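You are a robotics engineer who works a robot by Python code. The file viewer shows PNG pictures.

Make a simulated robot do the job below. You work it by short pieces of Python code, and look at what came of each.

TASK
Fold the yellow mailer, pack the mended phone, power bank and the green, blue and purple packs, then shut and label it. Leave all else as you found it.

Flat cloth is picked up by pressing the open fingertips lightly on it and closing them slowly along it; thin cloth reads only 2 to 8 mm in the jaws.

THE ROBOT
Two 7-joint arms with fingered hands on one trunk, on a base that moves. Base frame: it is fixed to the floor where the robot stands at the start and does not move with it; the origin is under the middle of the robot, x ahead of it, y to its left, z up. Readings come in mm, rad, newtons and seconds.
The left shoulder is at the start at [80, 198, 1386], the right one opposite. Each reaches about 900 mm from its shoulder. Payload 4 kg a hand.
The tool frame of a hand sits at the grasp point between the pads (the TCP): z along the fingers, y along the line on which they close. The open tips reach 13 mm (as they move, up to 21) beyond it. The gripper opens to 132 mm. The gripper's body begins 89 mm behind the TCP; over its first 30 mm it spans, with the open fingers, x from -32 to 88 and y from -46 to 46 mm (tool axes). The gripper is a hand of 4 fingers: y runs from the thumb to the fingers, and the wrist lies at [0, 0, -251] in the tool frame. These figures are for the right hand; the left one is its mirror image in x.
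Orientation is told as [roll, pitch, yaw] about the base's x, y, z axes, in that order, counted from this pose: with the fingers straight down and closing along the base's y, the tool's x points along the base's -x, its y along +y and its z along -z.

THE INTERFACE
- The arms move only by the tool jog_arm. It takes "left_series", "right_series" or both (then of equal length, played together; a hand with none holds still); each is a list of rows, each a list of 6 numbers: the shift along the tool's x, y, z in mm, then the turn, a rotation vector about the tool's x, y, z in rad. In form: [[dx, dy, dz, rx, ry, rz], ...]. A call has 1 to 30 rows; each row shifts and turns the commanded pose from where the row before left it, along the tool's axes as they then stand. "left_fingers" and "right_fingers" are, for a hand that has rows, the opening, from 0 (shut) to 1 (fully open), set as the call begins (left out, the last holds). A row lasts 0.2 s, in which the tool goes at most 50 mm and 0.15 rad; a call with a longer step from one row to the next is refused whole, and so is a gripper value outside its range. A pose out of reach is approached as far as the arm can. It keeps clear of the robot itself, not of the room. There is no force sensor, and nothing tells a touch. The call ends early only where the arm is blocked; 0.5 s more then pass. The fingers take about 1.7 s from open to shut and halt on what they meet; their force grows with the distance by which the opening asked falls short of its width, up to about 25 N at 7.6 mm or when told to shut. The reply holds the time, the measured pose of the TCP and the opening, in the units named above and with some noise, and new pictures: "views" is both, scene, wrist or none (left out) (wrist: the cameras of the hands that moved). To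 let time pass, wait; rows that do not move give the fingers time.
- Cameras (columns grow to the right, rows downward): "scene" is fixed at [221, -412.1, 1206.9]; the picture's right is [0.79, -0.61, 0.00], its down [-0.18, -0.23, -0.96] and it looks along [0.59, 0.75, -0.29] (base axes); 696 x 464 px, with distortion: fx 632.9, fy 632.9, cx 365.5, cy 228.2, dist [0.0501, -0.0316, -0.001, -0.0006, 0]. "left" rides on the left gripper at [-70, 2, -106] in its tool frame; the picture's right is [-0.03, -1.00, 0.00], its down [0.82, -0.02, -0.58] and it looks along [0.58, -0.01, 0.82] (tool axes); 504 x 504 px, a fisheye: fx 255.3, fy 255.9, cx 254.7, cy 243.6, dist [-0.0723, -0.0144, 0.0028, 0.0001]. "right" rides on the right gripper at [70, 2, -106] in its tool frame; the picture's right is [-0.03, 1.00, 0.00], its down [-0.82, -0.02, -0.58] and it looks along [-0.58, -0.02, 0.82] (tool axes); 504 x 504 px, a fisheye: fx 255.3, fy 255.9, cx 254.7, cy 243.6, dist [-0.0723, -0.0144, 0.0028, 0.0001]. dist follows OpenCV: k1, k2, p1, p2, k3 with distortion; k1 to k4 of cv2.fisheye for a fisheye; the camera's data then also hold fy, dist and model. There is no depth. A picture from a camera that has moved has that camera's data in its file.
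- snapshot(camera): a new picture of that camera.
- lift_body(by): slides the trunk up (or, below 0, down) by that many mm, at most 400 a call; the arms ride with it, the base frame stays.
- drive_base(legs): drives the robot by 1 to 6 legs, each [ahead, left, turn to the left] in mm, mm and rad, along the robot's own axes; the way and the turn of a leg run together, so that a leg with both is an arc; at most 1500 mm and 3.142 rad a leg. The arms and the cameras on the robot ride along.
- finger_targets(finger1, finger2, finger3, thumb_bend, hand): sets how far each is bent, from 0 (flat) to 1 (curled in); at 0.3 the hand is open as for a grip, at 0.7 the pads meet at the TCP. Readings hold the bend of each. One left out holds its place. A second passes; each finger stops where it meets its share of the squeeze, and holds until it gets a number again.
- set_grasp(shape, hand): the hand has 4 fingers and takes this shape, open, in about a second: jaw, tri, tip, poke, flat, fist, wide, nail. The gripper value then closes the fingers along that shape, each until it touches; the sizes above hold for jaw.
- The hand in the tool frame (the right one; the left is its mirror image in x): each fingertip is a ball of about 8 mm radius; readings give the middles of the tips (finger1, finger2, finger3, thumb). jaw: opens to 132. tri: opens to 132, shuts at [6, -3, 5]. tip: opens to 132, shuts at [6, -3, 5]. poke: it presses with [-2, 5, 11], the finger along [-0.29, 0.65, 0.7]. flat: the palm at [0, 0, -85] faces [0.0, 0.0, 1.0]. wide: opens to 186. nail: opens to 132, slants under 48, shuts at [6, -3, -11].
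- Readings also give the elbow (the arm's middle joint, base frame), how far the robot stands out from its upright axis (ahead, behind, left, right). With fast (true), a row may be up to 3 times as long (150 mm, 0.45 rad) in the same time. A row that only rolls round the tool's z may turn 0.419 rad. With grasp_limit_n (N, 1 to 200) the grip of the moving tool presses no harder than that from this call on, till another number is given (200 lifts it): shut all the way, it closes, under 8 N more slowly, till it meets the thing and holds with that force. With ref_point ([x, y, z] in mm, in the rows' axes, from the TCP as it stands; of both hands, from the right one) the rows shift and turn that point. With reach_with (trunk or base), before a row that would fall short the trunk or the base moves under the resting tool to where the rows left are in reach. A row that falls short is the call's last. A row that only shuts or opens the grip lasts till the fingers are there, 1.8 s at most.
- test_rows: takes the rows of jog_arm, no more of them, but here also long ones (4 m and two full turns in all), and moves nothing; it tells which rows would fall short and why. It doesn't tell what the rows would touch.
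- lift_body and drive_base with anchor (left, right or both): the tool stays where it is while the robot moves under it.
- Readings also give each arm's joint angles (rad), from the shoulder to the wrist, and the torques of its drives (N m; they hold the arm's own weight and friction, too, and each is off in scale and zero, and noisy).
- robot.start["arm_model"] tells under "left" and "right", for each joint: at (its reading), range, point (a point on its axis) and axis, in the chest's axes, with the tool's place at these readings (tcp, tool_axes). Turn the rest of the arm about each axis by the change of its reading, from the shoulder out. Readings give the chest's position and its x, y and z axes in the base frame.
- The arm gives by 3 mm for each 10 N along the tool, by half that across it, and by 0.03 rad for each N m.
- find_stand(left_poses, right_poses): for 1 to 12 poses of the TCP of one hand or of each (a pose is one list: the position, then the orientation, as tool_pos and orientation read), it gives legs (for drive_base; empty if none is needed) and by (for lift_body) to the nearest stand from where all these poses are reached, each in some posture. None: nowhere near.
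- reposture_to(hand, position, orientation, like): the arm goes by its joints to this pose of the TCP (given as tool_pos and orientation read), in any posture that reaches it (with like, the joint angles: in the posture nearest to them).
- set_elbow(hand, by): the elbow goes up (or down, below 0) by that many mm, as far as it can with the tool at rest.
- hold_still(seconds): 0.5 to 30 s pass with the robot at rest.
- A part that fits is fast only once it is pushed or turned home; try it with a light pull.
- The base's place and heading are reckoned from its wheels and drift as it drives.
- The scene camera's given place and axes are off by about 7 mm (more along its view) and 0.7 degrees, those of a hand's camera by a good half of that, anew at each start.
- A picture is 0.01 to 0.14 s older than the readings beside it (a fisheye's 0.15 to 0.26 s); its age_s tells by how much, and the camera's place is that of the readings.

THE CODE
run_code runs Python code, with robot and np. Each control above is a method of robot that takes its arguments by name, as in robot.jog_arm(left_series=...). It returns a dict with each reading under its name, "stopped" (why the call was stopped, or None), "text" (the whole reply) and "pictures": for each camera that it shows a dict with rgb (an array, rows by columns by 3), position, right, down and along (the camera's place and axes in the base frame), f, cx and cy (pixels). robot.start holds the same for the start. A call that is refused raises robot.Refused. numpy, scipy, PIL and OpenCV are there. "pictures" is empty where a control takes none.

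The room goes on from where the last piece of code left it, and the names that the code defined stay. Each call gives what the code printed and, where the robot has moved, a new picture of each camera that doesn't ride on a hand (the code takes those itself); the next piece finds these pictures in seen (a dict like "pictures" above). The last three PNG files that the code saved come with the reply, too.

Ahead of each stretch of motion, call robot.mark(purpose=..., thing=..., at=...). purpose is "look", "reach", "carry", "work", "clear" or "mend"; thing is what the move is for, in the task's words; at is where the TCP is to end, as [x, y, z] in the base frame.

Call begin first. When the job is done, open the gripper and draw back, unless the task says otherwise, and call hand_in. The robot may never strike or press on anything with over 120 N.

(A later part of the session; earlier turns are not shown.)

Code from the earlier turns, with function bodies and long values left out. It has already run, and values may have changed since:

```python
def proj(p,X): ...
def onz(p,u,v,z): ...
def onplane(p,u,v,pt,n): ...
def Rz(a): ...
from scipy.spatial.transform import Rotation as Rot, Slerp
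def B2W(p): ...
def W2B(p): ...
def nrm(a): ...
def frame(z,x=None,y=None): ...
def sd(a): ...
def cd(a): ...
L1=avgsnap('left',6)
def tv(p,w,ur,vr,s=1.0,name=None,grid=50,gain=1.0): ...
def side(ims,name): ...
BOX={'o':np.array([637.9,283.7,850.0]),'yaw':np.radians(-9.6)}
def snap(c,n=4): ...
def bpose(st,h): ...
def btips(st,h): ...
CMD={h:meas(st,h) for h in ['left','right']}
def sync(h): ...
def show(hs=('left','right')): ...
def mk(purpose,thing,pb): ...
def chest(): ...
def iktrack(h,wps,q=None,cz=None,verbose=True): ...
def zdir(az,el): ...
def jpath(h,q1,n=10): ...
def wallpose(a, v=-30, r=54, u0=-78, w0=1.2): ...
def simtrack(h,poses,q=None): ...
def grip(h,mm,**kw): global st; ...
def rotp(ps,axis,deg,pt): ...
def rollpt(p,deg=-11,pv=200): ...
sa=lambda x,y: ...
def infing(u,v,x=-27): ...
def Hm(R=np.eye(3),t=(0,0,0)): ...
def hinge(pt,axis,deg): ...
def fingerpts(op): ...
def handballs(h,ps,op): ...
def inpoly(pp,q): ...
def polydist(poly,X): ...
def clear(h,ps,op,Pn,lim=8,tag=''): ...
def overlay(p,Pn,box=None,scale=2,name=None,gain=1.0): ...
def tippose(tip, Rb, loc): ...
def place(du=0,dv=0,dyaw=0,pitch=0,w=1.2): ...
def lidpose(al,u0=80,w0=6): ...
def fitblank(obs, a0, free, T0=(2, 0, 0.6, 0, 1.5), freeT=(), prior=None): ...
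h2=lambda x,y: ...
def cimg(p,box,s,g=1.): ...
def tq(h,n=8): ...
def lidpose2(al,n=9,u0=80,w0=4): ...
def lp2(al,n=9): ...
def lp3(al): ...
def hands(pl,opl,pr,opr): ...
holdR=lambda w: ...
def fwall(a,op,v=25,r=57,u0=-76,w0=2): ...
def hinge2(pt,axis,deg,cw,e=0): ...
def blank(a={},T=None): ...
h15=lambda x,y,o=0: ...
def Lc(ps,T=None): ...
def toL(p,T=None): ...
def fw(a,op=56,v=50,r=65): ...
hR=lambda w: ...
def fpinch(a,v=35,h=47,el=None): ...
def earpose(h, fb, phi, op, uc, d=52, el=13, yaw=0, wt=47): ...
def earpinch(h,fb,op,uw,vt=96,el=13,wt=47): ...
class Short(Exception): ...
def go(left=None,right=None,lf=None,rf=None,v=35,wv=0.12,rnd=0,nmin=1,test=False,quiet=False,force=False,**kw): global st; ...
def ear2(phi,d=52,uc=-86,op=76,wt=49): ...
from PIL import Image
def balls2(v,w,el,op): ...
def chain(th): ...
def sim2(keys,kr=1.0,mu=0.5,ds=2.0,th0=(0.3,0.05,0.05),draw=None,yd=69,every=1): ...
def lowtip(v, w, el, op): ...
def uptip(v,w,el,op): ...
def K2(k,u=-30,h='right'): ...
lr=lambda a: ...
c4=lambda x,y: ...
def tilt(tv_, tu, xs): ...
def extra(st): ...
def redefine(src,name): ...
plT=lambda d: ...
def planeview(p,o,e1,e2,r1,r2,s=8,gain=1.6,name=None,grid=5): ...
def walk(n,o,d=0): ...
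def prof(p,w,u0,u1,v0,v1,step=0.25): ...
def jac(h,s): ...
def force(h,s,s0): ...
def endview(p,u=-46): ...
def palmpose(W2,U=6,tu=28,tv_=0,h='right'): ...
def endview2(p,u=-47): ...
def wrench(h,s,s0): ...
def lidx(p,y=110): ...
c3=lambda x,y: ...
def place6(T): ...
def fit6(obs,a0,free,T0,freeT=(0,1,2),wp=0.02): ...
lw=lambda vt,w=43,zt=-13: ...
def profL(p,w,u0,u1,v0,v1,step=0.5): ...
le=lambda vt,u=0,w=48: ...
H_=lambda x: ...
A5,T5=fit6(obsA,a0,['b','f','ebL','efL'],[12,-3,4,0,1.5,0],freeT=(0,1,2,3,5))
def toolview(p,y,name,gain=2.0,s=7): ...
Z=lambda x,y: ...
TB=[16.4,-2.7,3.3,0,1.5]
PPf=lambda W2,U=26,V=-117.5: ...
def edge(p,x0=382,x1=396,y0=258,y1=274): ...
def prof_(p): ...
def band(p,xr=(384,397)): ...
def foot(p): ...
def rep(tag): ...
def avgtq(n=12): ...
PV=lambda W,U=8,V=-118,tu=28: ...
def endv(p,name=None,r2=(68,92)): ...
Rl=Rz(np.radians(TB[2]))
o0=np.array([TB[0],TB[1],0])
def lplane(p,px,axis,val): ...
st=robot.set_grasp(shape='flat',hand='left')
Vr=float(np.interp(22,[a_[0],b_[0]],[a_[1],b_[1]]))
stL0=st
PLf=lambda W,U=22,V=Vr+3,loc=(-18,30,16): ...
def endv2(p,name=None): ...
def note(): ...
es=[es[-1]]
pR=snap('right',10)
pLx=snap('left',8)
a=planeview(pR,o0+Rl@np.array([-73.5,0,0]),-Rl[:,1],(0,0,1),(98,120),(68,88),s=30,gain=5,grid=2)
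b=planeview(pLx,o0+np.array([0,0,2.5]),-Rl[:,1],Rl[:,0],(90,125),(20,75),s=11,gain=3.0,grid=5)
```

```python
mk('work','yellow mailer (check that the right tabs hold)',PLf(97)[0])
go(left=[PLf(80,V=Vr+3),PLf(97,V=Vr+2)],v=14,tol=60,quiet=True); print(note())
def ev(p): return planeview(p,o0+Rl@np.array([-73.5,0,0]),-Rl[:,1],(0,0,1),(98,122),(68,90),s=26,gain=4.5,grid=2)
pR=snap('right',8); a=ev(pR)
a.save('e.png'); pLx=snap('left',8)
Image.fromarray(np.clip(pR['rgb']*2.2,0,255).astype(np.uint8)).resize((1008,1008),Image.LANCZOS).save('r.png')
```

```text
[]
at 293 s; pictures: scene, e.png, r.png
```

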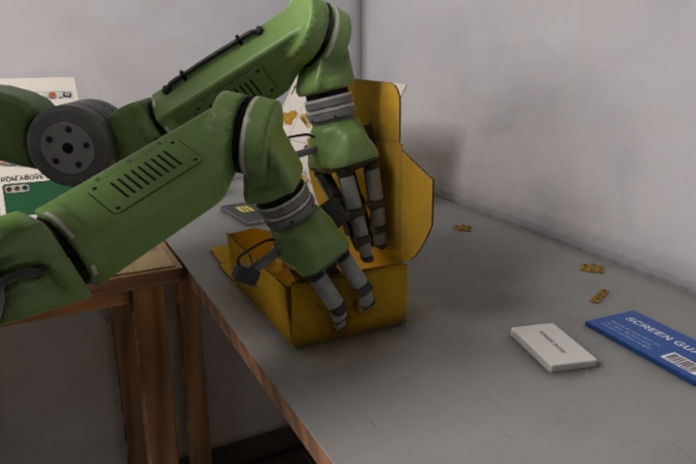

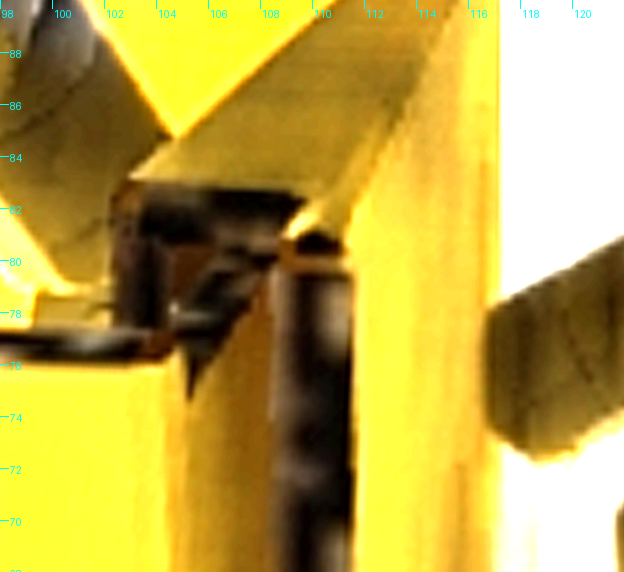

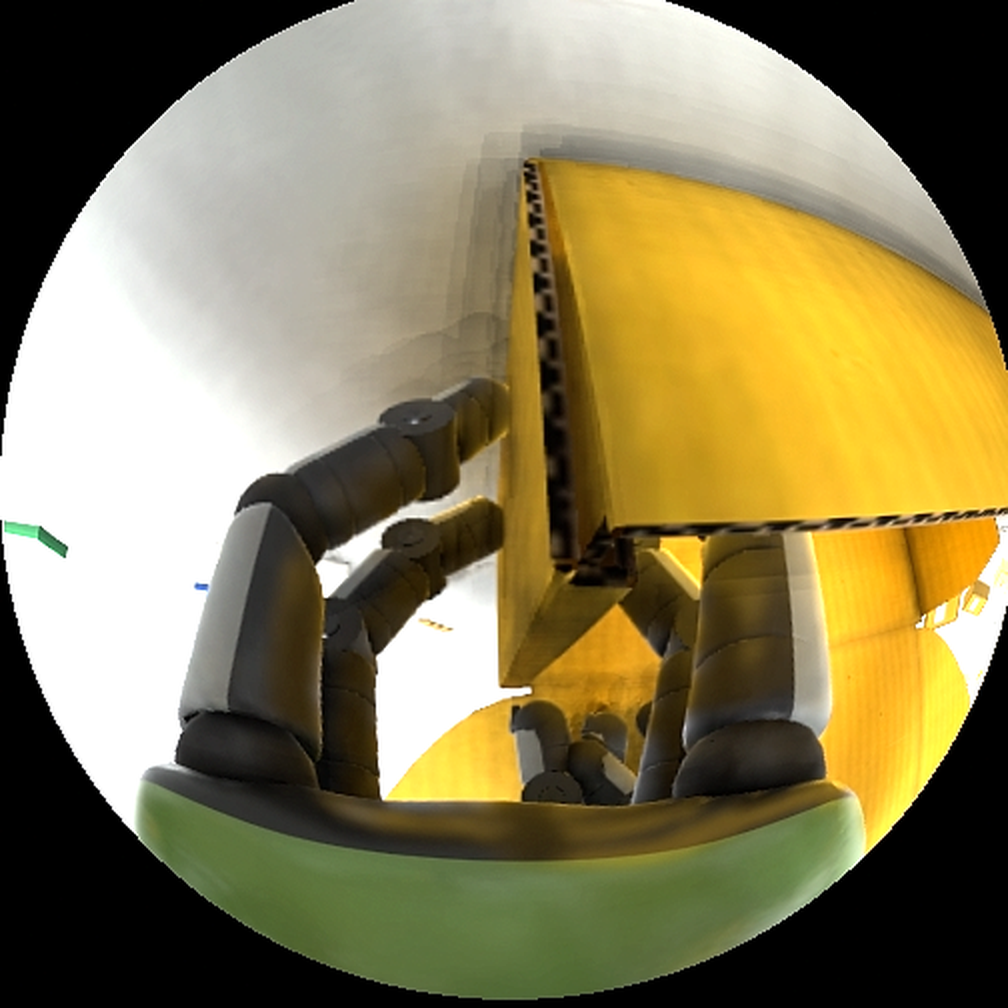

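```python
st=robot.jog_arm(right_series=[[0,0,0,0,0,0]]*3,right_fingers=44/132); print(note(),st['right_gripper_width'])
pR=snap('right',8); ev(pR).save('e.png'); pL=snap('left',8)
Image.fromarray(np.clip(pR['rgb']*2.2,0,255).astype(np.uint8)).resize((1008,1008),Image.LANCZOS).save('r.png')
Image.fromarray(np.clip(pL['rgb']*2.2,0,255).astype(np.uint8)).resize((1008,1008),Image.LANCZOS).save('l.png')
```

```text
[] 44.4
at 296 s; pictures: scene, e.png, r.png, l.png
```

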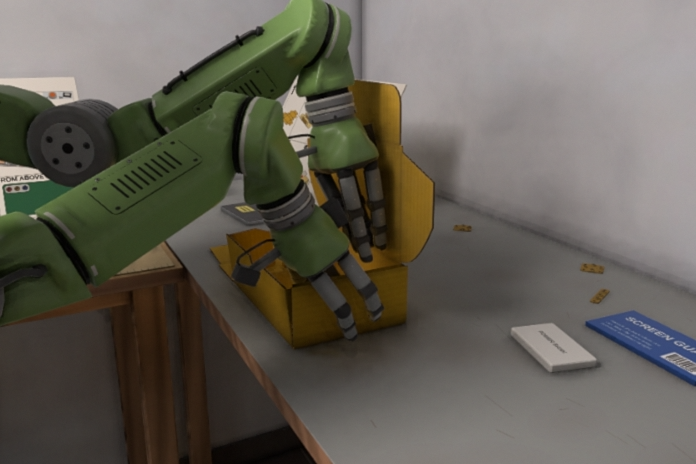

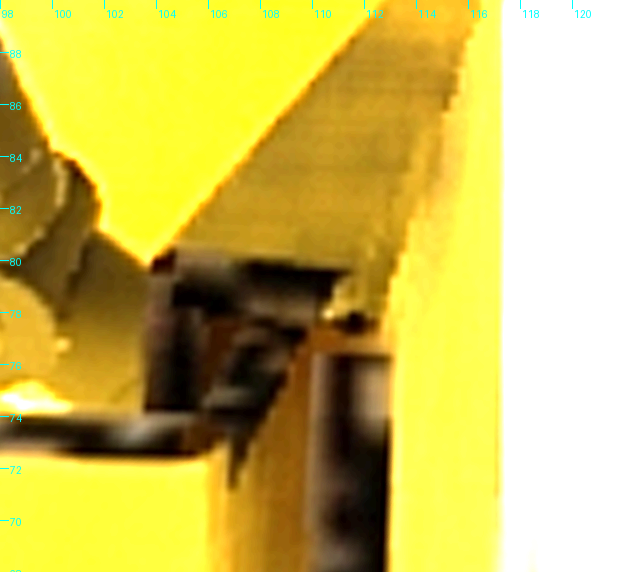

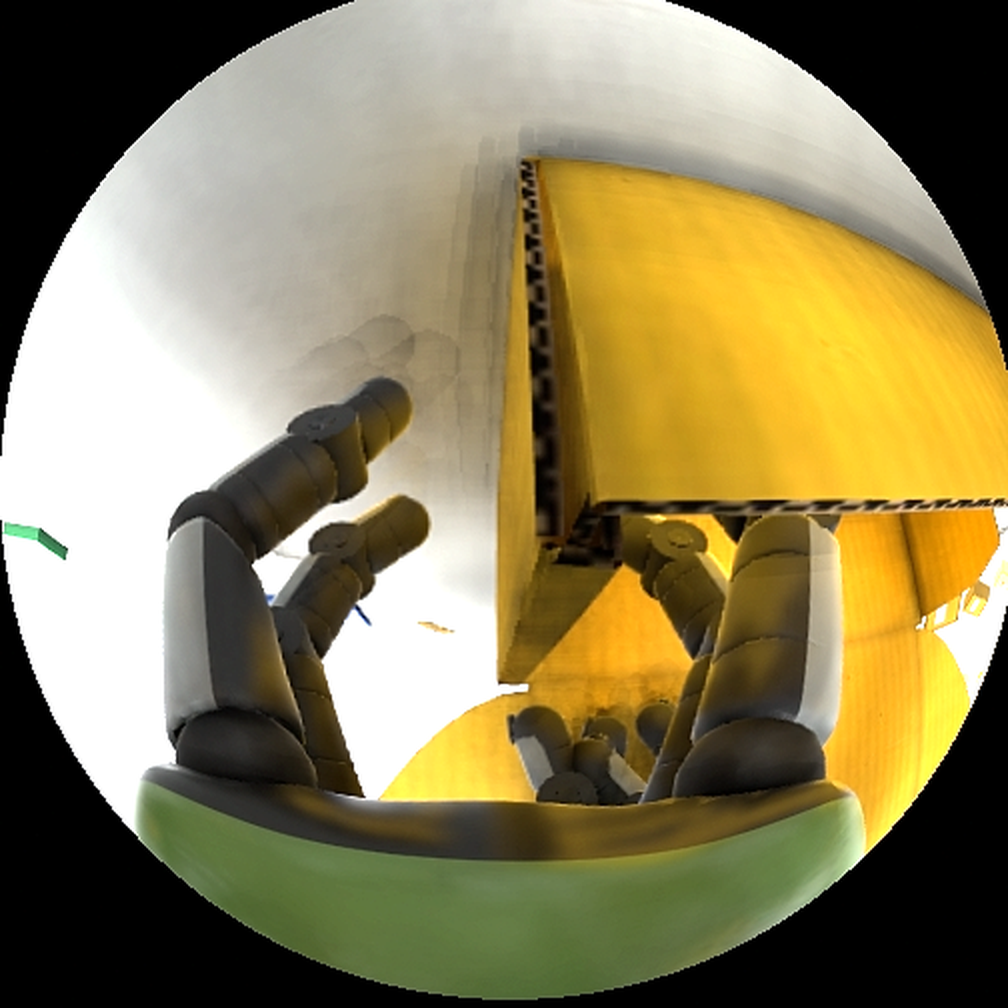

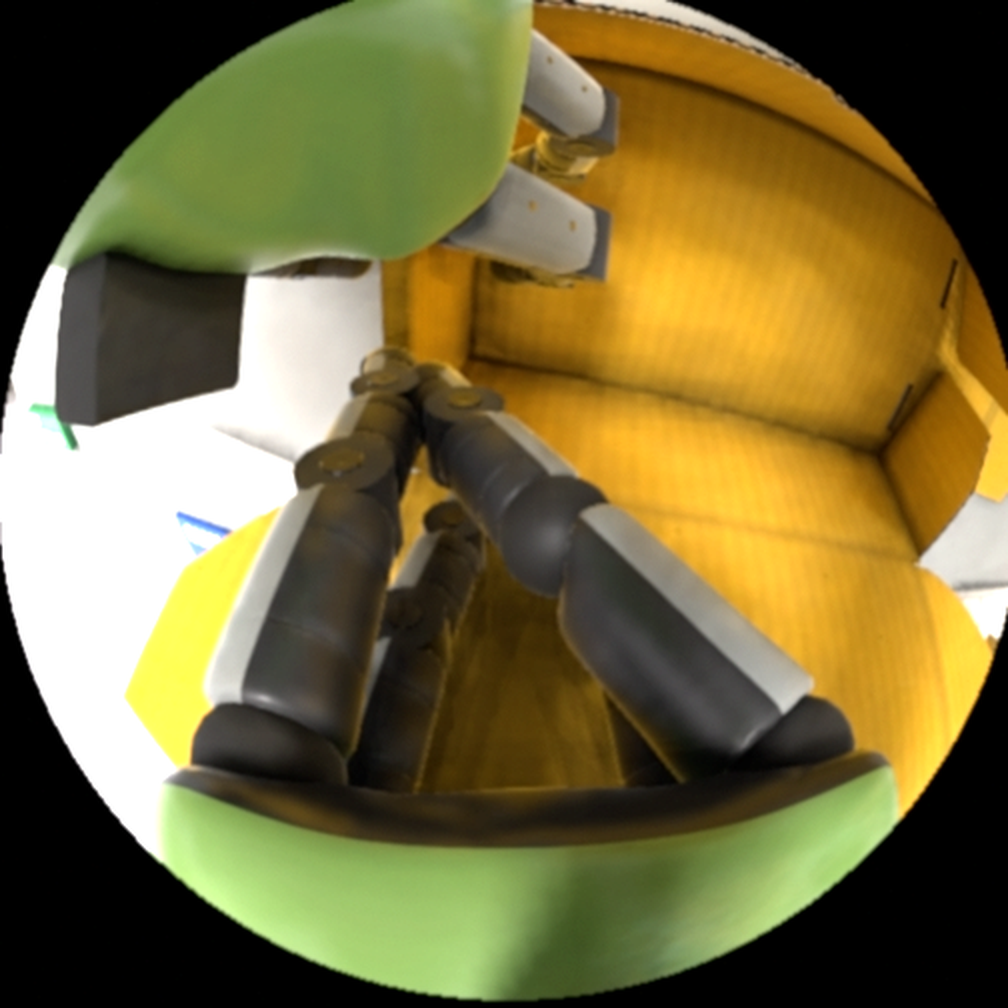

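```python
pL_lock,pR_lock=pL,pR
hov=Lc(((-15,150,175),frame(zdir(-90,58),x=(1,0,0))))
Pn=blank(dict(A5,b=91,f=85,ebL=80,efL=78),place6([19,3.6,1,0,1.3,0]))
for w_ in (PLf(125,V=Vr+12),Lc(((10,20,165),frame(zdir(-90,72),x=(1,0,0)))),hov):
    clear('left',w_,40,Pn,lim=25); print(hands(w_,40,bpose(st,'right'),44))
clear('left',hov,132,Pn,lim=25)
mk('reach','yellow mailer (left side flap)',hov[0])
go(left=[PLf(125,V=Vr+12),Lc(((10,20,165),frame(zdir(-90,72),x=(1,0,0)))),hov],v=42,rnd=30)
st=robot.set_grasp(shape='jaw',hand='left')
pL=snap('left',6); pS=snap('scene',6)
Image.fromarray(np.clip(pL['rgb']*1.8,0,255).astype(np.uint8)).resize((1008,1008),Image.LANCZOS).save('l.png')
tv(pL,2.5,(-130,130),(-150,330),s=2.4,name='e.png',grid=20,gain=1.8)
```

```text
left [ 57. -65. 138.] lid:tip+y+x:11 tuck:palm:16 wR:mid+y+x:15
hands R:wrist L:cam 25
 left [ 25.  18. 165.] 
hands R:palm L:tip+y-x 66
 left [ -7. 146. 175.] 
hands R:palm L:tip+y-x 190
 left [ -7. 146. 175.] 
Traceback (most recent call last):
  File "code174", line 8, in <module>
    go(left=[PLf(125,V=Vr+12),Lc(((10,20,165),frame(zdir(-90,72),x=(1,0,0)))),hov],v=42,rnd=30)
    ~~^^^^^^^^^^^^^^^^^^^^^^^^^^^^^^^^^^^^^^^^^^^^^^^^^^^^^^^^^^^^^^^^^^^^^^^^^^^^^^^^^^^^^^^^^
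Short: TEST: left hand would fall short: row 6, 7 (row 6: joint 3, 6 at its end (1 is at the shoulder); short by 6.0 mm and 0.017 rad; the last pose is in reach with the trunk moved by 50.0 mm; with reach_with the robot looks for a place from which the rows are in reach)
left fingertips at the last pose, as now bent (base frame): [[632.0, 395.0, 1030.0], [670.0, 411.0, 1019.0], [672.0, 428.0, 1009.0], [633.0, 411.0, 1035.0]]
at 296 s; pictures: scene
```

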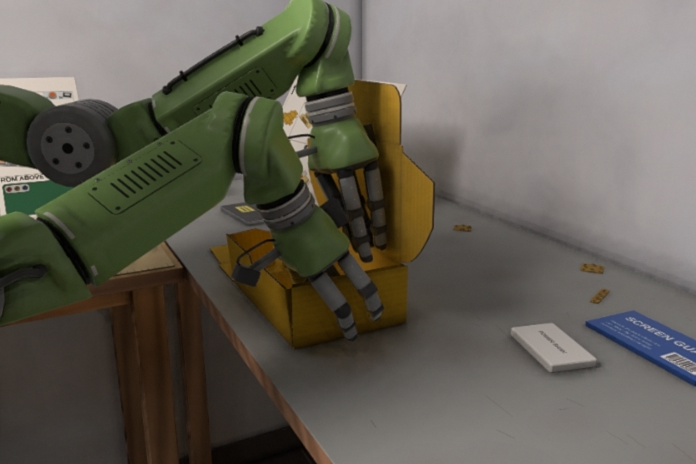

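```python
TB0=list(TB); TB=[19,3.6,1.0,0,1.5]
def KL(k,u=-20,tu=0):
    v,w,el,op=k
    Rb=frame(zdir(-90,el),x=(1,0,0))
    if tu: Rb=Rot.from_rotvec(Rb[:,1]*np.radians(tu)).as_matrix()@Rb
    return Lc(((u,-v,w),Rb))
ksA=[lowtip(-306,16,24,40),lowtip(-256,16,24,40)]
ksB=[lowtip(*k,40) for k in ((-250,38,22),(-237,64,17),(-220,84,13),(-200,99,11),(-160,119,8),(-136,124,8))]
ksC=[uptip(-100,143,22,0),uptip(-74,128,55,0),uptip(-62,110,76,0)]
ksD=[uptip(-61,106,80,62),uptip(-60,82,86,62),uptip(-61,60,89,62)]
for tu in (0,10):
    print('tu',tu, KL(ksC[2],tu=tu)[1][:,2].round(2))
    q=iktrack('left',[Lc(((0,20,140),tilt(20,14,1))),Lc(((-20,150,140),tilt(40,14,1)))]+[KL(k,tu=tu) for k in ksA+ksB+ksC+ksD]+[Lc(((-11,118,34),tilt(0,28,1)))])
print([ (j['range']) for j in robot.start['arm_model']['left']['joints']] if 'joints' in robot.start['arm_model']['left'] else robot.start['arm_model']['left'].keys())
```

```text
tu 0 [ 0.   -0.24 -0.97]
left [ 19.  24. 140.] [-0.17 -0.29  1.22  1.32  1.29 -2.49 -0.21] 0.0 0.0 elbow [-297.  151.  208.] wrist [-40. 106. 370.]
left [ -4. 153. 140.] [ 0.39 -0.39  1.33  1.13  1.89 -2.63 -0.41] 0.0 0.0 elbow [-318.  204.  215.] wrist [-54. 311. 329.]
left [ -6. 302.  44.] [ 0.75  0.51  0.67  0.1   2.18 -2.86 -0.89] 0.0 0.0 elbow [-219.  340.  265.] wrist [-10. 532. 146.]
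left [ -5. 252.  44.] [ 0.67  0.26  0.9   0.19  2.19 -2.8  -0.85] 0.0 0.0 elbow [-237.  302.  246.] wrist [ -9. 482. 146.]
left [ -5. 247.  66.] [ 0.67  0.25  1.02  0.08  2.26 -2.84 -0.8 ] 0.0 0.0 elbow [-237.  301.  262.] wrist [ -9. 480. 160.]
left [ -5. 237.  92.] [ 0.67  0.2   1.12  0.03  2.38 -2.86 -0.73] 3.8 0.03 elbow [-243.  295.  268.] wrist [-14. 474. 167.]
left [ -5. 222. 112.] [ 0.65  0.12  1.2   0.03  2.46 -2.86 -0.67] 6.0 0.05 elbow [-250.  286.  269.] wrist [-17. 461. 171.]
left [ -4. 203. 127.] [ 0.62  0.06  1.28  0.03  2.52 -2.86 -0.62] 5.0 0.04 elbow [-255.  275.  270.] wrist [-16. 445. 177.]
left [ -4. 164. 147.] [ 0.55 -0.01  1.36  0.03  2.61 -2.86 -0.56] 0.1 0.0 elbow [-259.  259.  272.] wrist [ -8. 413. 182.]
left [ -3. 140. 152.] [ 0.51 -0.1   1.4   0.13  2.54 -2.75 -0.6 ] 0.0 0.0 elbow [-268.  245.  264.] wrist [ -8. 389. 187.]
left [ -3. 111. 137.] [ 0.42 -0.26  1.47  0.4   2.2  -2.56 -0.65] 0.0 0.0 elbow [-288.  221.  253.] wrist [ -7. 344. 232.]
left [ -2.  87. 128.] [ 0.15 -0.39  1.59  0.74  1.67 -2.53 -0.45] 0.0 0.0 elbow [-299.  186.  258.] wrist [ -5. 231. 333.]
left [ -2.  74. 113.] [-0.08 -0.36  1.58  0.8   1.33 -2.6  -0.29] 0.0 0.0 elbow [-293.  160.  259.] wrist [ -3. 135. 357.]
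left [ -3. 104. 104.] [-0.05 -0.37  1.56  0.82  1.29 -2.64 -0.32] 0.0 0.0 elbow [-295.  164.  255.] wrist [ -4. 147. 352.]
left [ -3. 102.  84.] [-0.12 -0.35  1.47  0.86  1.15 -2.61 -0.32] 0.0 0.0 elbow [-294.  156.  243.] wrist [ -3. 120. 335.]
left [ -3. 103.  64.] [-0.15 -0.33  1.39  0.9   1.06 -2.57 -0.35] 0.0 0.0 elbow [-295.  153.  232.] wrist [ -3. 108. 316.]
left [  6. 121.  34.] [-0.17 -0.65  1.08  1.54  0.48 -1.8  -0.83] 0.0 0.0 elbow [-403.  170.  169.] wrist [-112.  119.  256.]
tu 10 [ 0.18 -0.24 -0.96]
left [ 19.  24. 140.] [-0.17 -0.29  1.22  1.32  1.29 -2.49 -0.21] 0.0 0.0 elbow [-297.  151.  208.] wrist [-40. 106. 370.]
left [ -4. 153. 140.] [ 0.39 -0.39  1.33  1.13  1.89 -2.63 -0.41] 0.0 0.0 elbow [-318.  204.  215.] wrist [-54. 311. 329.]
left [ -6. 302.  44.] [ 0.8   0.25  0.72  0.48  2.29 -2.82 -0.76] 0.0 0.0 elbow [-263.  314.  214.] wrist [-54. 528. 144.]
left [ -5. 252.  44.] [ 0.72  0.07  0.8   0.66  2.25 -2.72 -0.75] 0.0 0.0 elbow [-281.  277.  193.] wrist [-53. 478. 144.]
left [ -5. 247.  66.] [ 0.72  0.03  0.9   0.61  2.34 -2.76 -0.66] 0.0 0.0 elbow [-282.  276.  202.] wrist [-53. 476. 159.]
left [ -5. 237.  92.] [ 0.72 -0.    1.    0.53  2.47 -2.81 -0.58] 0.0 0.0 elbow [-283.  274.  212.] wrist [-53. 473. 165.]
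left [ -5. 222. 112.] [ 0.7  -0.05  1.07  0.52  2.54 -2.81 -0.53] 0.0 0.0 elbow [-286.  268.  215.] wrist [-53. 462. 168.]
left [ -4. 203. 127.] [ 0.67 -0.11  1.11  0.57  2.55 -2.75 -0.51] 0.0 0.0 elbow [-292.  257.  213.] wrist [-52. 445. 175.]
left [ -4. 164. 147.] [ 0.6  -0.22  1.16  0.68  2.5  -2.6  -0.55] 0.0 0.0 elbow [-305.  237.  206.] wrist [-52. 409. 182.]
left [ -3. 140. 152.] [ 0.55 -0.29  1.17  0.75  2.44 -2.5  -0.59] 0.0 0.0 elbow [-313.  225.  202.] wrist [-51. 385. 187.]
left [ -3. 111. 137.] [ 0.45 -0.38  1.21  0.96  2.14 -2.39 -0.61] 0.0 0.0 elbow [-326.  207.  199.] wrist [-51. 340. 230.]
left [ -2.  87. 128.] [ 0.17 -0.45  1.31  1.24  1.62 -2.46 -0.42] 0.0 0.0 elbow [-326.  182.  207.] wrist [-49. 228. 330.]
left [ -2.  74. 113.] [-0.1  -0.41  1.3   1.28  1.27 -2.56 -0.29] 0.0 0.0 elbow [-317.  161.  210.] wrist [-47. 133. 353.]
left [ -3. 104. 104.] [-0.06 -0.41  1.28  1.3   1.23 -2.59 -0.33] 0.0 0.0 elbow [-319.  164.  206.] wrist [-47. 146. 348.]
left [ -3. 102.  84.] [-0.14 -0.38  1.2   1.33  1.08 -2.57 -0.35] 0.0 0.0 elbow [-320.  158.  196.] wrist [-47. 119. 331.]
left [ -3. 103.  64.] [-0.17 -0.36  1.11  1.36  0.98 -2.52 -0.39] 0.0 0.0 elbow [-322.  155.  186.] wrist [-46. 107. 312.]
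left [  6. 121.  34.] [-0.17 -0.51  0.85  1.71  0.53 -1.91 -0.79] 0.0 0.0 elbow [-395.  168.  147.] wrist [-112.  119.  256.]
dict_keys(['at', 'range', 'point', 'axis', 'slides', 'tcp', 'tool_axes'])
at 296 s; pictures: none, as the robot has not moved
```

```python
def KL(k,u=-14,tu=14):
    v,w,el,op=k
    Rb=frame(zdir(-90,el),x=(1,0,0)); z0=Rb[:,2].copy()
    Rb=Rot.from_rotvec(Rb[:,1]*np.radians(tu)).as_matrix()@Rb
    return Lc((np.array([u,-v,w])-z0*3,Rb))
q=iktrack('left',[Lc(((0,20,140),tilt(20,14,1))),Lc(((-20,150,140),tilt(40,14,1)))]+[KL(k) for k in ksA+ksB[:3]])
pS=snap('scene',4)
print([W2B(onz(pS,x,y,850)).round() for x,y in ((0,221),(70,216),(20,235),(140,268))])
a=tv(L1,0,(-420,250),(150,820),s=1.3,grid=50,gain=1.4); a.save('e.png')
Pn=blank(dict(A5,b=91,f=85,ebL=80,efL=78),place6([19,3.6,1,0,1.3,0]))
hov=Lc(((-20,170,150),tilt(40,14,1)))
path=[PLf(122,V=Vr+10),Lc(((0,20,150),tilt(20,14,1))),hov]
for w_ in path: clear('left',w_,40,Pn,lim=25); print(hands(w_,40,bpose(st,'right'),44))
clear('left',hov,132,Pn,lim=25)
go(left=path,v=42,rnd=30,test=True)
```

```text
left [ 19.  24. 140.] [-0.17 -0.29  1.22  1.32  1.29 -2.49 -0.21] 0.0 0.0 elbow [-297.  151.  208.] wrist [-40. 106. 370.]
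left [ -4. 153. 140.] [ 0.39 -0.39  1.33  1.13  1.89 -2.63 -0.41] 0.0 0.0 elbow [-318.  204.  215.] wrist [-54. 311. 329.]
left [ -0. 305.  45.] [ 0.81  0.21  0.71  0.57  2.23 -2.71 -0.82] 0.0 0.0 elbow [-272.  308.  204.] wrist [-65. 527. 144.]
left [  1. 255.  45.] [ 0.74  0.04  0.78  0.74  2.19 -2.61 -0.81] 0.0 0.0 elbow [-290.  273.  185.] wrist [-64. 477. 144.]
left [  1. 250.  67.] [ 0.74  0.    0.86  0.72  2.27 -2.65 -0.73] 0.0 0.0 elbow [-291.  271.  191.] wrist [-64. 475. 158.]
left [  1. 240.  93.] [ 0.73 -0.03  0.94  0.67  2.4  -2.69 -0.63] 0.0 0.0 elbow [-292.  269.  198.] wrist [-64. 472. 164.]
left [  1. 225. 113.] [ 0.71 -0.08  0.99  0.68  2.47 -2.68 -0.58] 0.0 0.0 elbow [-296.  262.  199.] wrist [-64. 461. 168.]
[array([-363.,  645.,    0.]), array([-241.,  622.,    0.]), array([-330.,  527.,    0.]), array([-169.,  248.,    0.])]
 left [ 57. -62. 135.] lid:tip+y+x:12 tuck:palm:17 wR:mid+y+x:17
hands R:wrist L:cam 30
 left [ 19.  24. 150.] 
hands R:palm L:tip+y-x 66
 left [ -4. 173. 150.] 
hands R:prox+y-x L:tip+y-x 214
 left [ -4. 173. 150.] 
8 rows every row is in reach
at 296 s; pictures: scene, e.png
```

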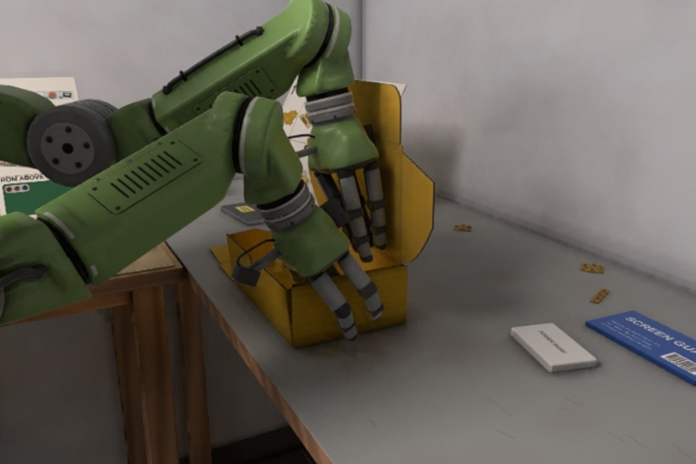

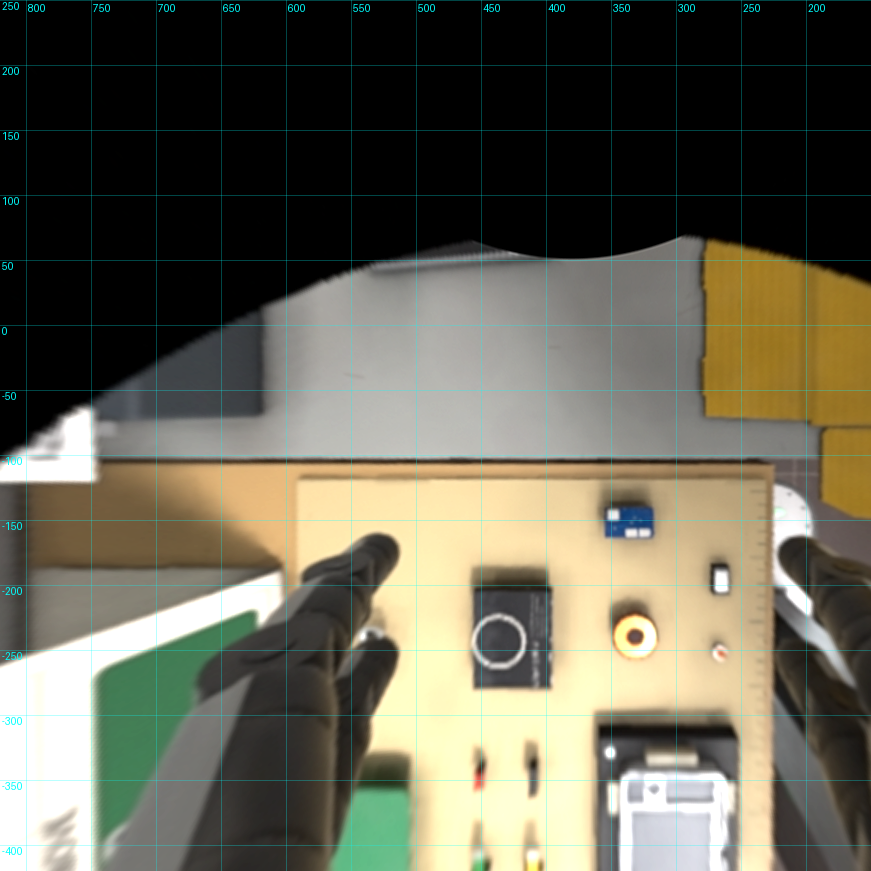

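```python
mk('reach','yellow mailer (left side flap)',hov[0])
go(left=path,v=42,rnd=30)
st=robot.set_grasp(shape='jaw',hand='left')
pL=snap('left',6); pS=snap('scene',6); pR=snap('right',6)
Image.fromarray(np.clip(pL['rgb']*1.8,0,255).astype(np.uint8)).resize((1008,1008),Image.LANCZOS).save('l.png')
tv(pL,2.5,(-130,130),(-150,330),s=2.6,name='e.png',grid=20,gain=1.8)
```

```text
left tcp [ -5.9 172.8 151. ] z [ 0.2  -0.62 -0.76] x [0.98 0.14 0.14] err [-1.9 -0.4  1. ] 0.007 w 0.2 q [ 0.43 -0.41  1.43  1.03  1.92 -2.67 -0.43]
t 298.4 chest [157.4, 338.1, 1295.0] stopped None
at 299 s; pictures: scene, l.png, e.png
```

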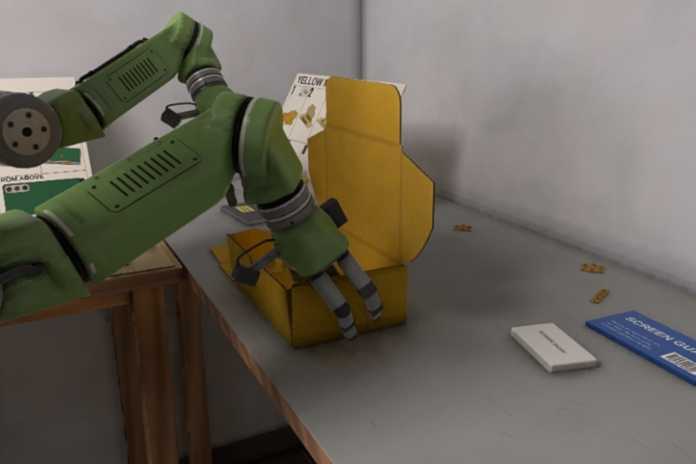

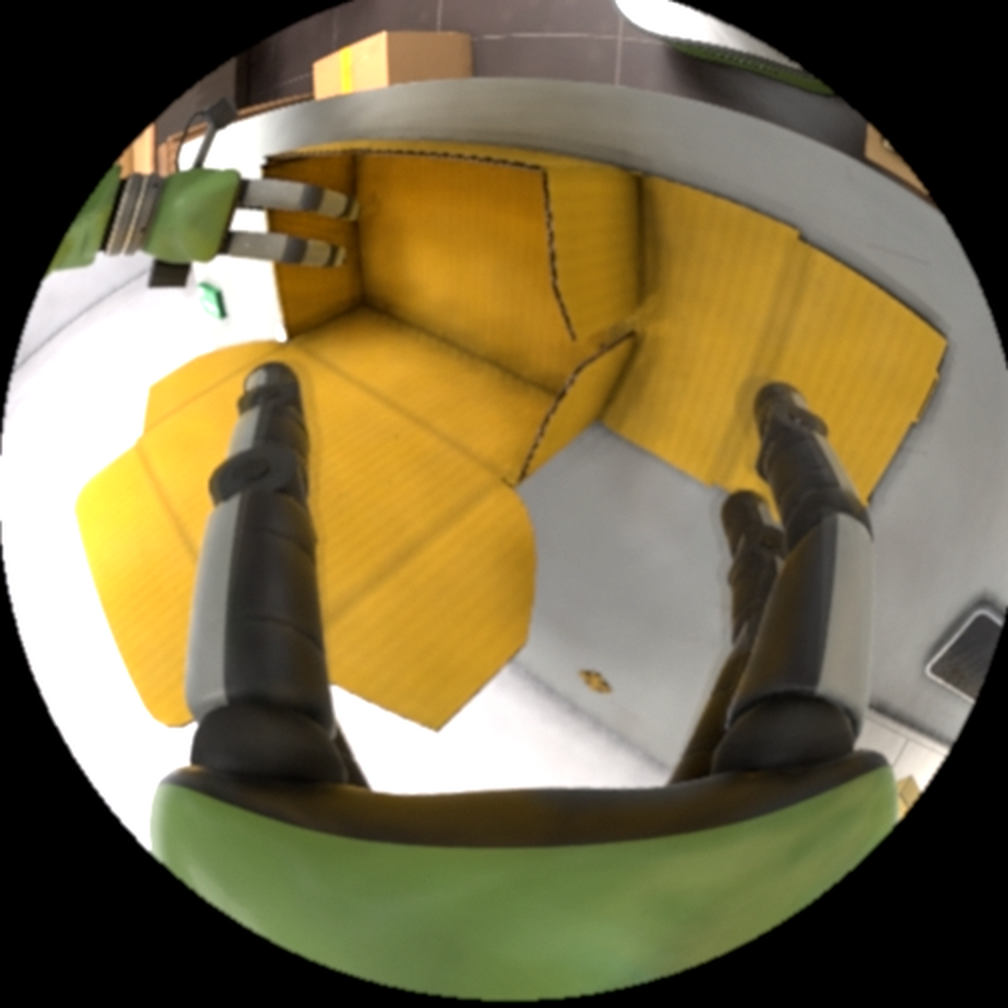

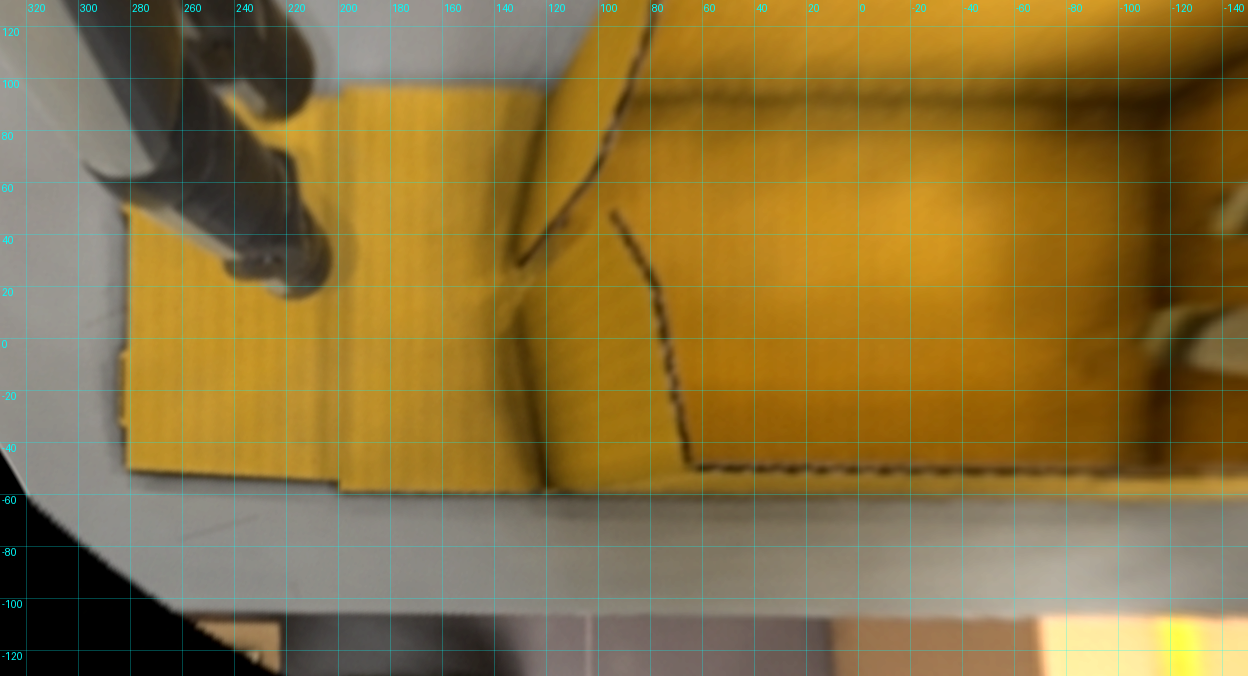

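```python
TB=[19.3,2,0.3,0,1.5]; Rl=Rz(np.radians(TB[2])); o0=np.array([TB[0],TB[1],0])
via=KL((-285,95,33,40))
PR2=PV(34,U=-11,V=-118)
Pn=blank(dict(A5,b=91,f=85,ebL=80,efL=78),place6([19.3,2,0.3,0,1.3,0]))
for w_ in (via,KL(ksA[0])): clear('left',w_,40,Pn,lim=25)
mk('reach','yellow mailer (left side flap)',KL(ksA[0])[0])
go(left=[via,KL(ksA[0])],right=[PR2],lf=40,rf=22,v=36,rnd=25,grasp_limit_n=15)
st=robot.jog_arm(right_series=[[0,0,0,0,0,0]]*3,right_fingers=0.0)
edgeR=Lc(((0,-122.7,0),np.eye(3)))[0]
tipd=[rotp(PR2,Rl[:,0],a,edgeR) for a in (3.5,7)]
mk('work','yellow mailer (tip it to lift the left flap)',tipd[-1][0])
go(right=tipd,wv=0.04,nmin=4)
pL=snap('left',4)
Image.fromarray(np.clip(pL['rgb']*1.8,0,255).astype(np.uint8)).resize((1008,1008),Image.LANCZOS).save('l.png')
print(btips(st,'left').round(1))
```

```text
left [  4. 289.  97.] 
 left [  4. 304.  45.] iL:tip-y-x:19 TABLE:mid-y-x:7
left tcp [  1.8 303.7  45.8] z [ 0.24 -0.89 -0.4 ] x [0.97 0.22 0.09] err [-2.  -0.1  1. ] 0.008 w 41.4 q [ 0.81  0.21  0.79  0.45  2.16 -2.66 -0.91]
right tcp [   7.7 -115.3   35.8] z [ 0.47  0.01 -0.89] x [-0.89 -0.01 -0.47] err [-1.2  0.7  1.8] 0.012 w 21.8 q [-0.35 -0.62  1.14  1.43  0.41 -1.79 -0.7 ]
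t 301.3 chest [157.6, 338.5, 1295.0] stopped None
right tcp [   8.8 -119.7   36.4] z [ 0.47  0.11 -0.88] x [-0.88  0.06 -0.46] err [-0.2  0.5  2.1] 0.006 w 5.0 q [-0.26 -0.65  1.13  1.46  0.53 -1.73 -0.76]
t 304.0 chest [158.5, 337.7, 1294.9] stopped None
[[-14.3 284.3  68. ]
 [ 21.1 292.   70.2]
 [ 20.1 315.1  20.2]
 [-14.7 306.9  17.1]]
at 304 s; pictures: scene, l.png
```

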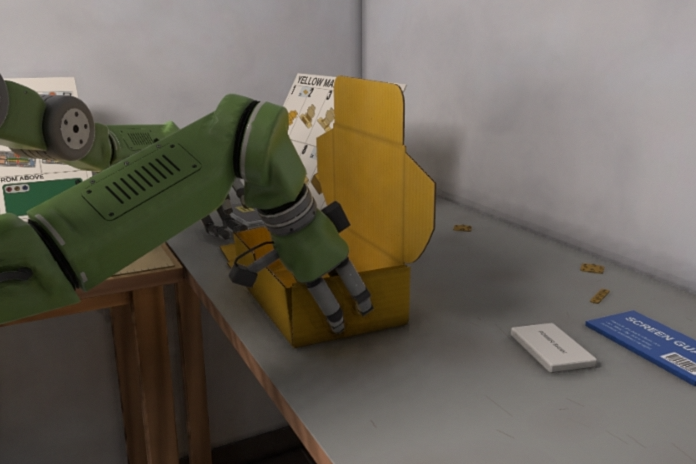

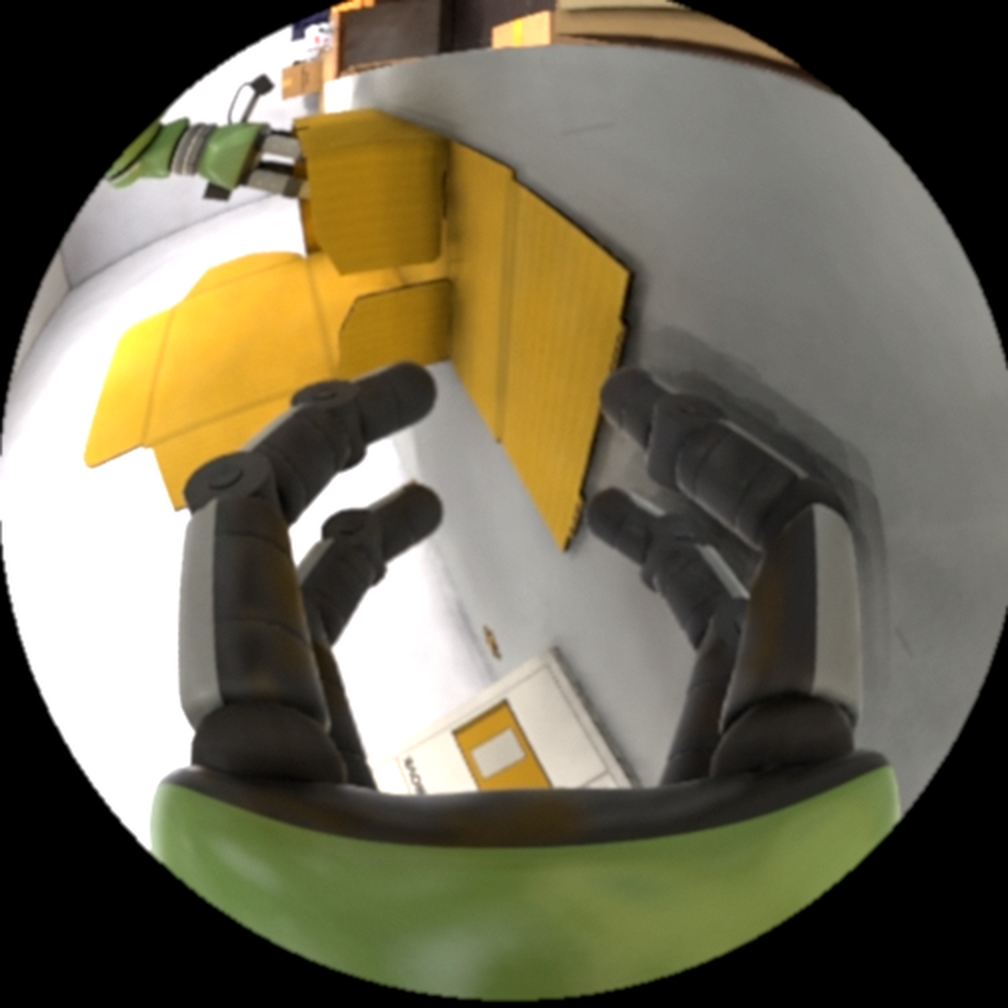

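```python
pS=snap('scene',4)
for nm_,px,v_ in (('end front',(629,271),280),('end back',(566,548),280),('c1 front',(513,170),199),('c1 back',(497,441),199),('crease back',(451,359),122)):
    print(nm_,W2B(onplane(pL,H_(px[0]),H_(px[1]),B2W([0,v_,0]),Rz(BOX['yaw'])@np.array([0,1,0]))).round(1))
print(W2B(pL['position']),btips(st,'right').round(1))
pR=snap('right',4);Image.fromarray(np.clip(pR['rgb']*2,0,255).astype(np.uint8)).resize((1008,1008),Image.LANCZOS).save('r.png')
```

```text
end front [-34.3 280.    3.5]
end back [ 93.8 280.    7.9]
c1 front [-45.2 199.    1.7]
c1 back [102.5 199.    5.9]
crease back [ 97.7 122.    5.4]
[-89.45 381.24  85.96] [[  -5.1 -108.2   24.4]
 [  26.3 -109.3   41.8]
 [  25.8 -130.2   39.9]
 [  -4.5 -126.9   23.1]]
at 304 s; pictures: r.png
```

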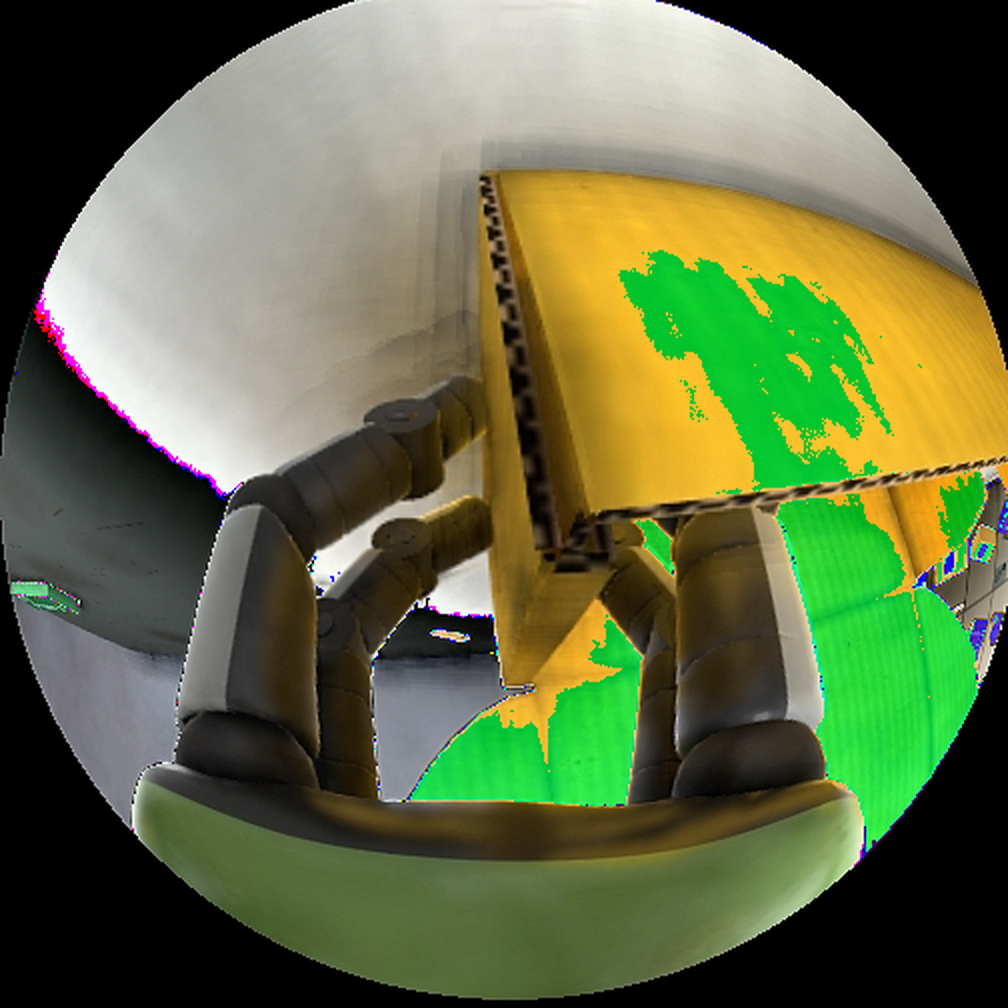

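```python
p7,R7=tipd[-1]
mk('work','yellow mailer (tip it to lift the left flap)',p7+[0,-6,-2])
go(right=[(p7+[0,0,-13],R7),rotp((p7+[0,-2,-13],R7),Rl[:,0],5,edgeR+[0,-4,-13])],v=8,wv=0.04,nmin=4,tol=40)
pL=snap('left',4)
Image.fromarray(np.clip(pL['rgb']*1.8,0,255).astype(np.uint8)).resize((1008,1008),Image.LANCZOS).save('l.png')
print(btips(st,'right').round(1))
```

```text
right tcp [   8.4 -122.3   33.5] z [ 0.48  0.2  -0.86] x [-0.88  0.1  -0.47] err [-0.5  2.9 12.1] 0.014 w 6.0 q [-0.18 -0.67  1.11  1.48  0.62 -1.67 -0.84]
t 305.3 chest [156.0, 340.4, 1295.1] stopped None
[[  -5.3 -108.9   23.3]
 [  27.  -111.4   39.2]
 [  26.  -130.9   36.6]
 [  -5.6 -127.8   20. ]]
at 305 s; pictures: scene, l.png
```

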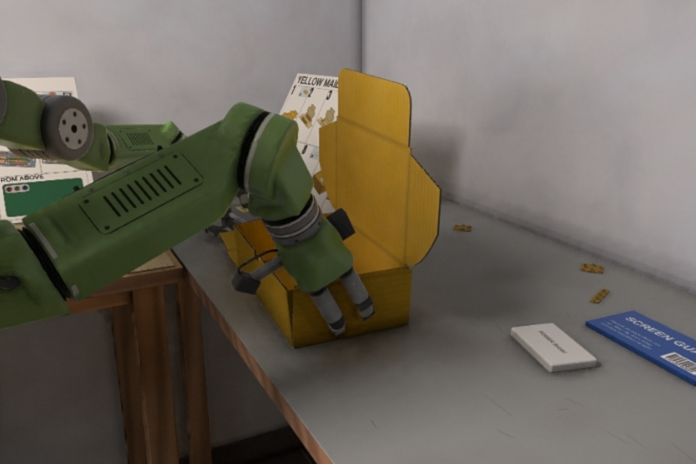

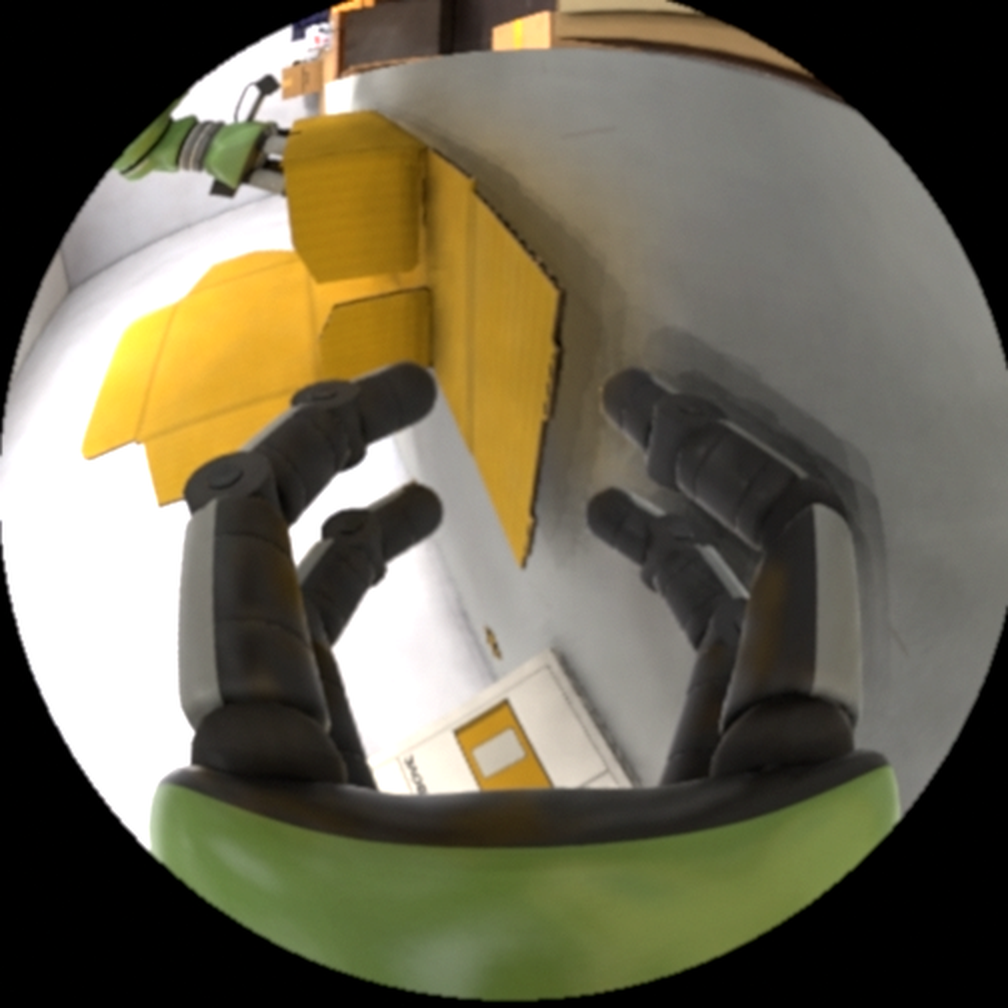

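```python
r1_=W2B(pL['position']); 
def rayB(p,px): 
    return nrm(W2B(onplane(p,px[0],px[1],p['position']+100*np.array(p['along']),np.array(p['along'])))-W2B(p['position']))
from scipy.optimize import least_squares
pts=[((560,291),(-71,279.5)),((524,568),(71,279.5)),((472,180),(-78,198)),((468,455),(78,198)),((430,366),(78,121))]
def f(x):
    H=place6([x[0],x[1],x[2],0,0,0]); out=[]
    for px,(u,v) in pts:
        P_=np.array([u,-122+(v+122)*cd(x[3]),2+(v+122)*sd(x[3]),1]); out+=list(proj(pL,B2W((H@P_)[:3]))[0]-[H_(px[0]),H_(px[1])])
    return out+[0.3*(x[1]-1)]
s=least_squares(f,[19,2,0,4]); print(s.x.round(1),np.round(s.fun,1),'end height',401*sd(s.x[3]))
```

```text
[20.1 -0.  -3.6  3.3] [ 1.   0.3 -0.9  0.2 -1.5 -0.4 -0.1 -1.7  1.6  1.6 -0.3] end height 22.830660801778855
at 305 s; pictures: none, as the robot has not moved
```

```python
cR=(W2B(CMD['right'][0]),Rz(-BOX['yaw'])@CMD['right'][1])
go(right=[(cR[0]+[0,-3,0],cR[1])],v=8,nmin=2,tol=40)
pL=snap('left',4)
g=pL['rgb'].astype(float); ye=g[...,0]-g[...,2]
Image.fromarray(np.clip(pL['rgb']*1.8,0,255).astype(np.uint8)).resize((1008,1008),Image.LANCZOS).save('l.png')
m=(ye[130:175]>25); xs_=np.where(m.any(0))[0].max(); ys_=130+np.where(m[:,xs_])[0].mean(); print(xs_,ys_,W2B(onplane(pL,xs_+2,ys_,B2W([0,280,0]),Rz(BOX['yaw'])@np.array([0,1,0]))).round(1))
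```

```text
right tcp [   8.1 -123.6   34. ] z [ 0.47  0.2  -0.86] x [-0.88  0.1  -0.46] err [-0.8  4.7 12.6] 0.017 w 6.1 q [-0.17 -0.67  1.11  1.48  0.63 -1.67 -0.85]
t 306.1 chest [156.1, 341.5, 1295.3] stopped None
300 157.0 [-21.7 280.    8.2]
at 306 s; pictures: scene, l.png
```

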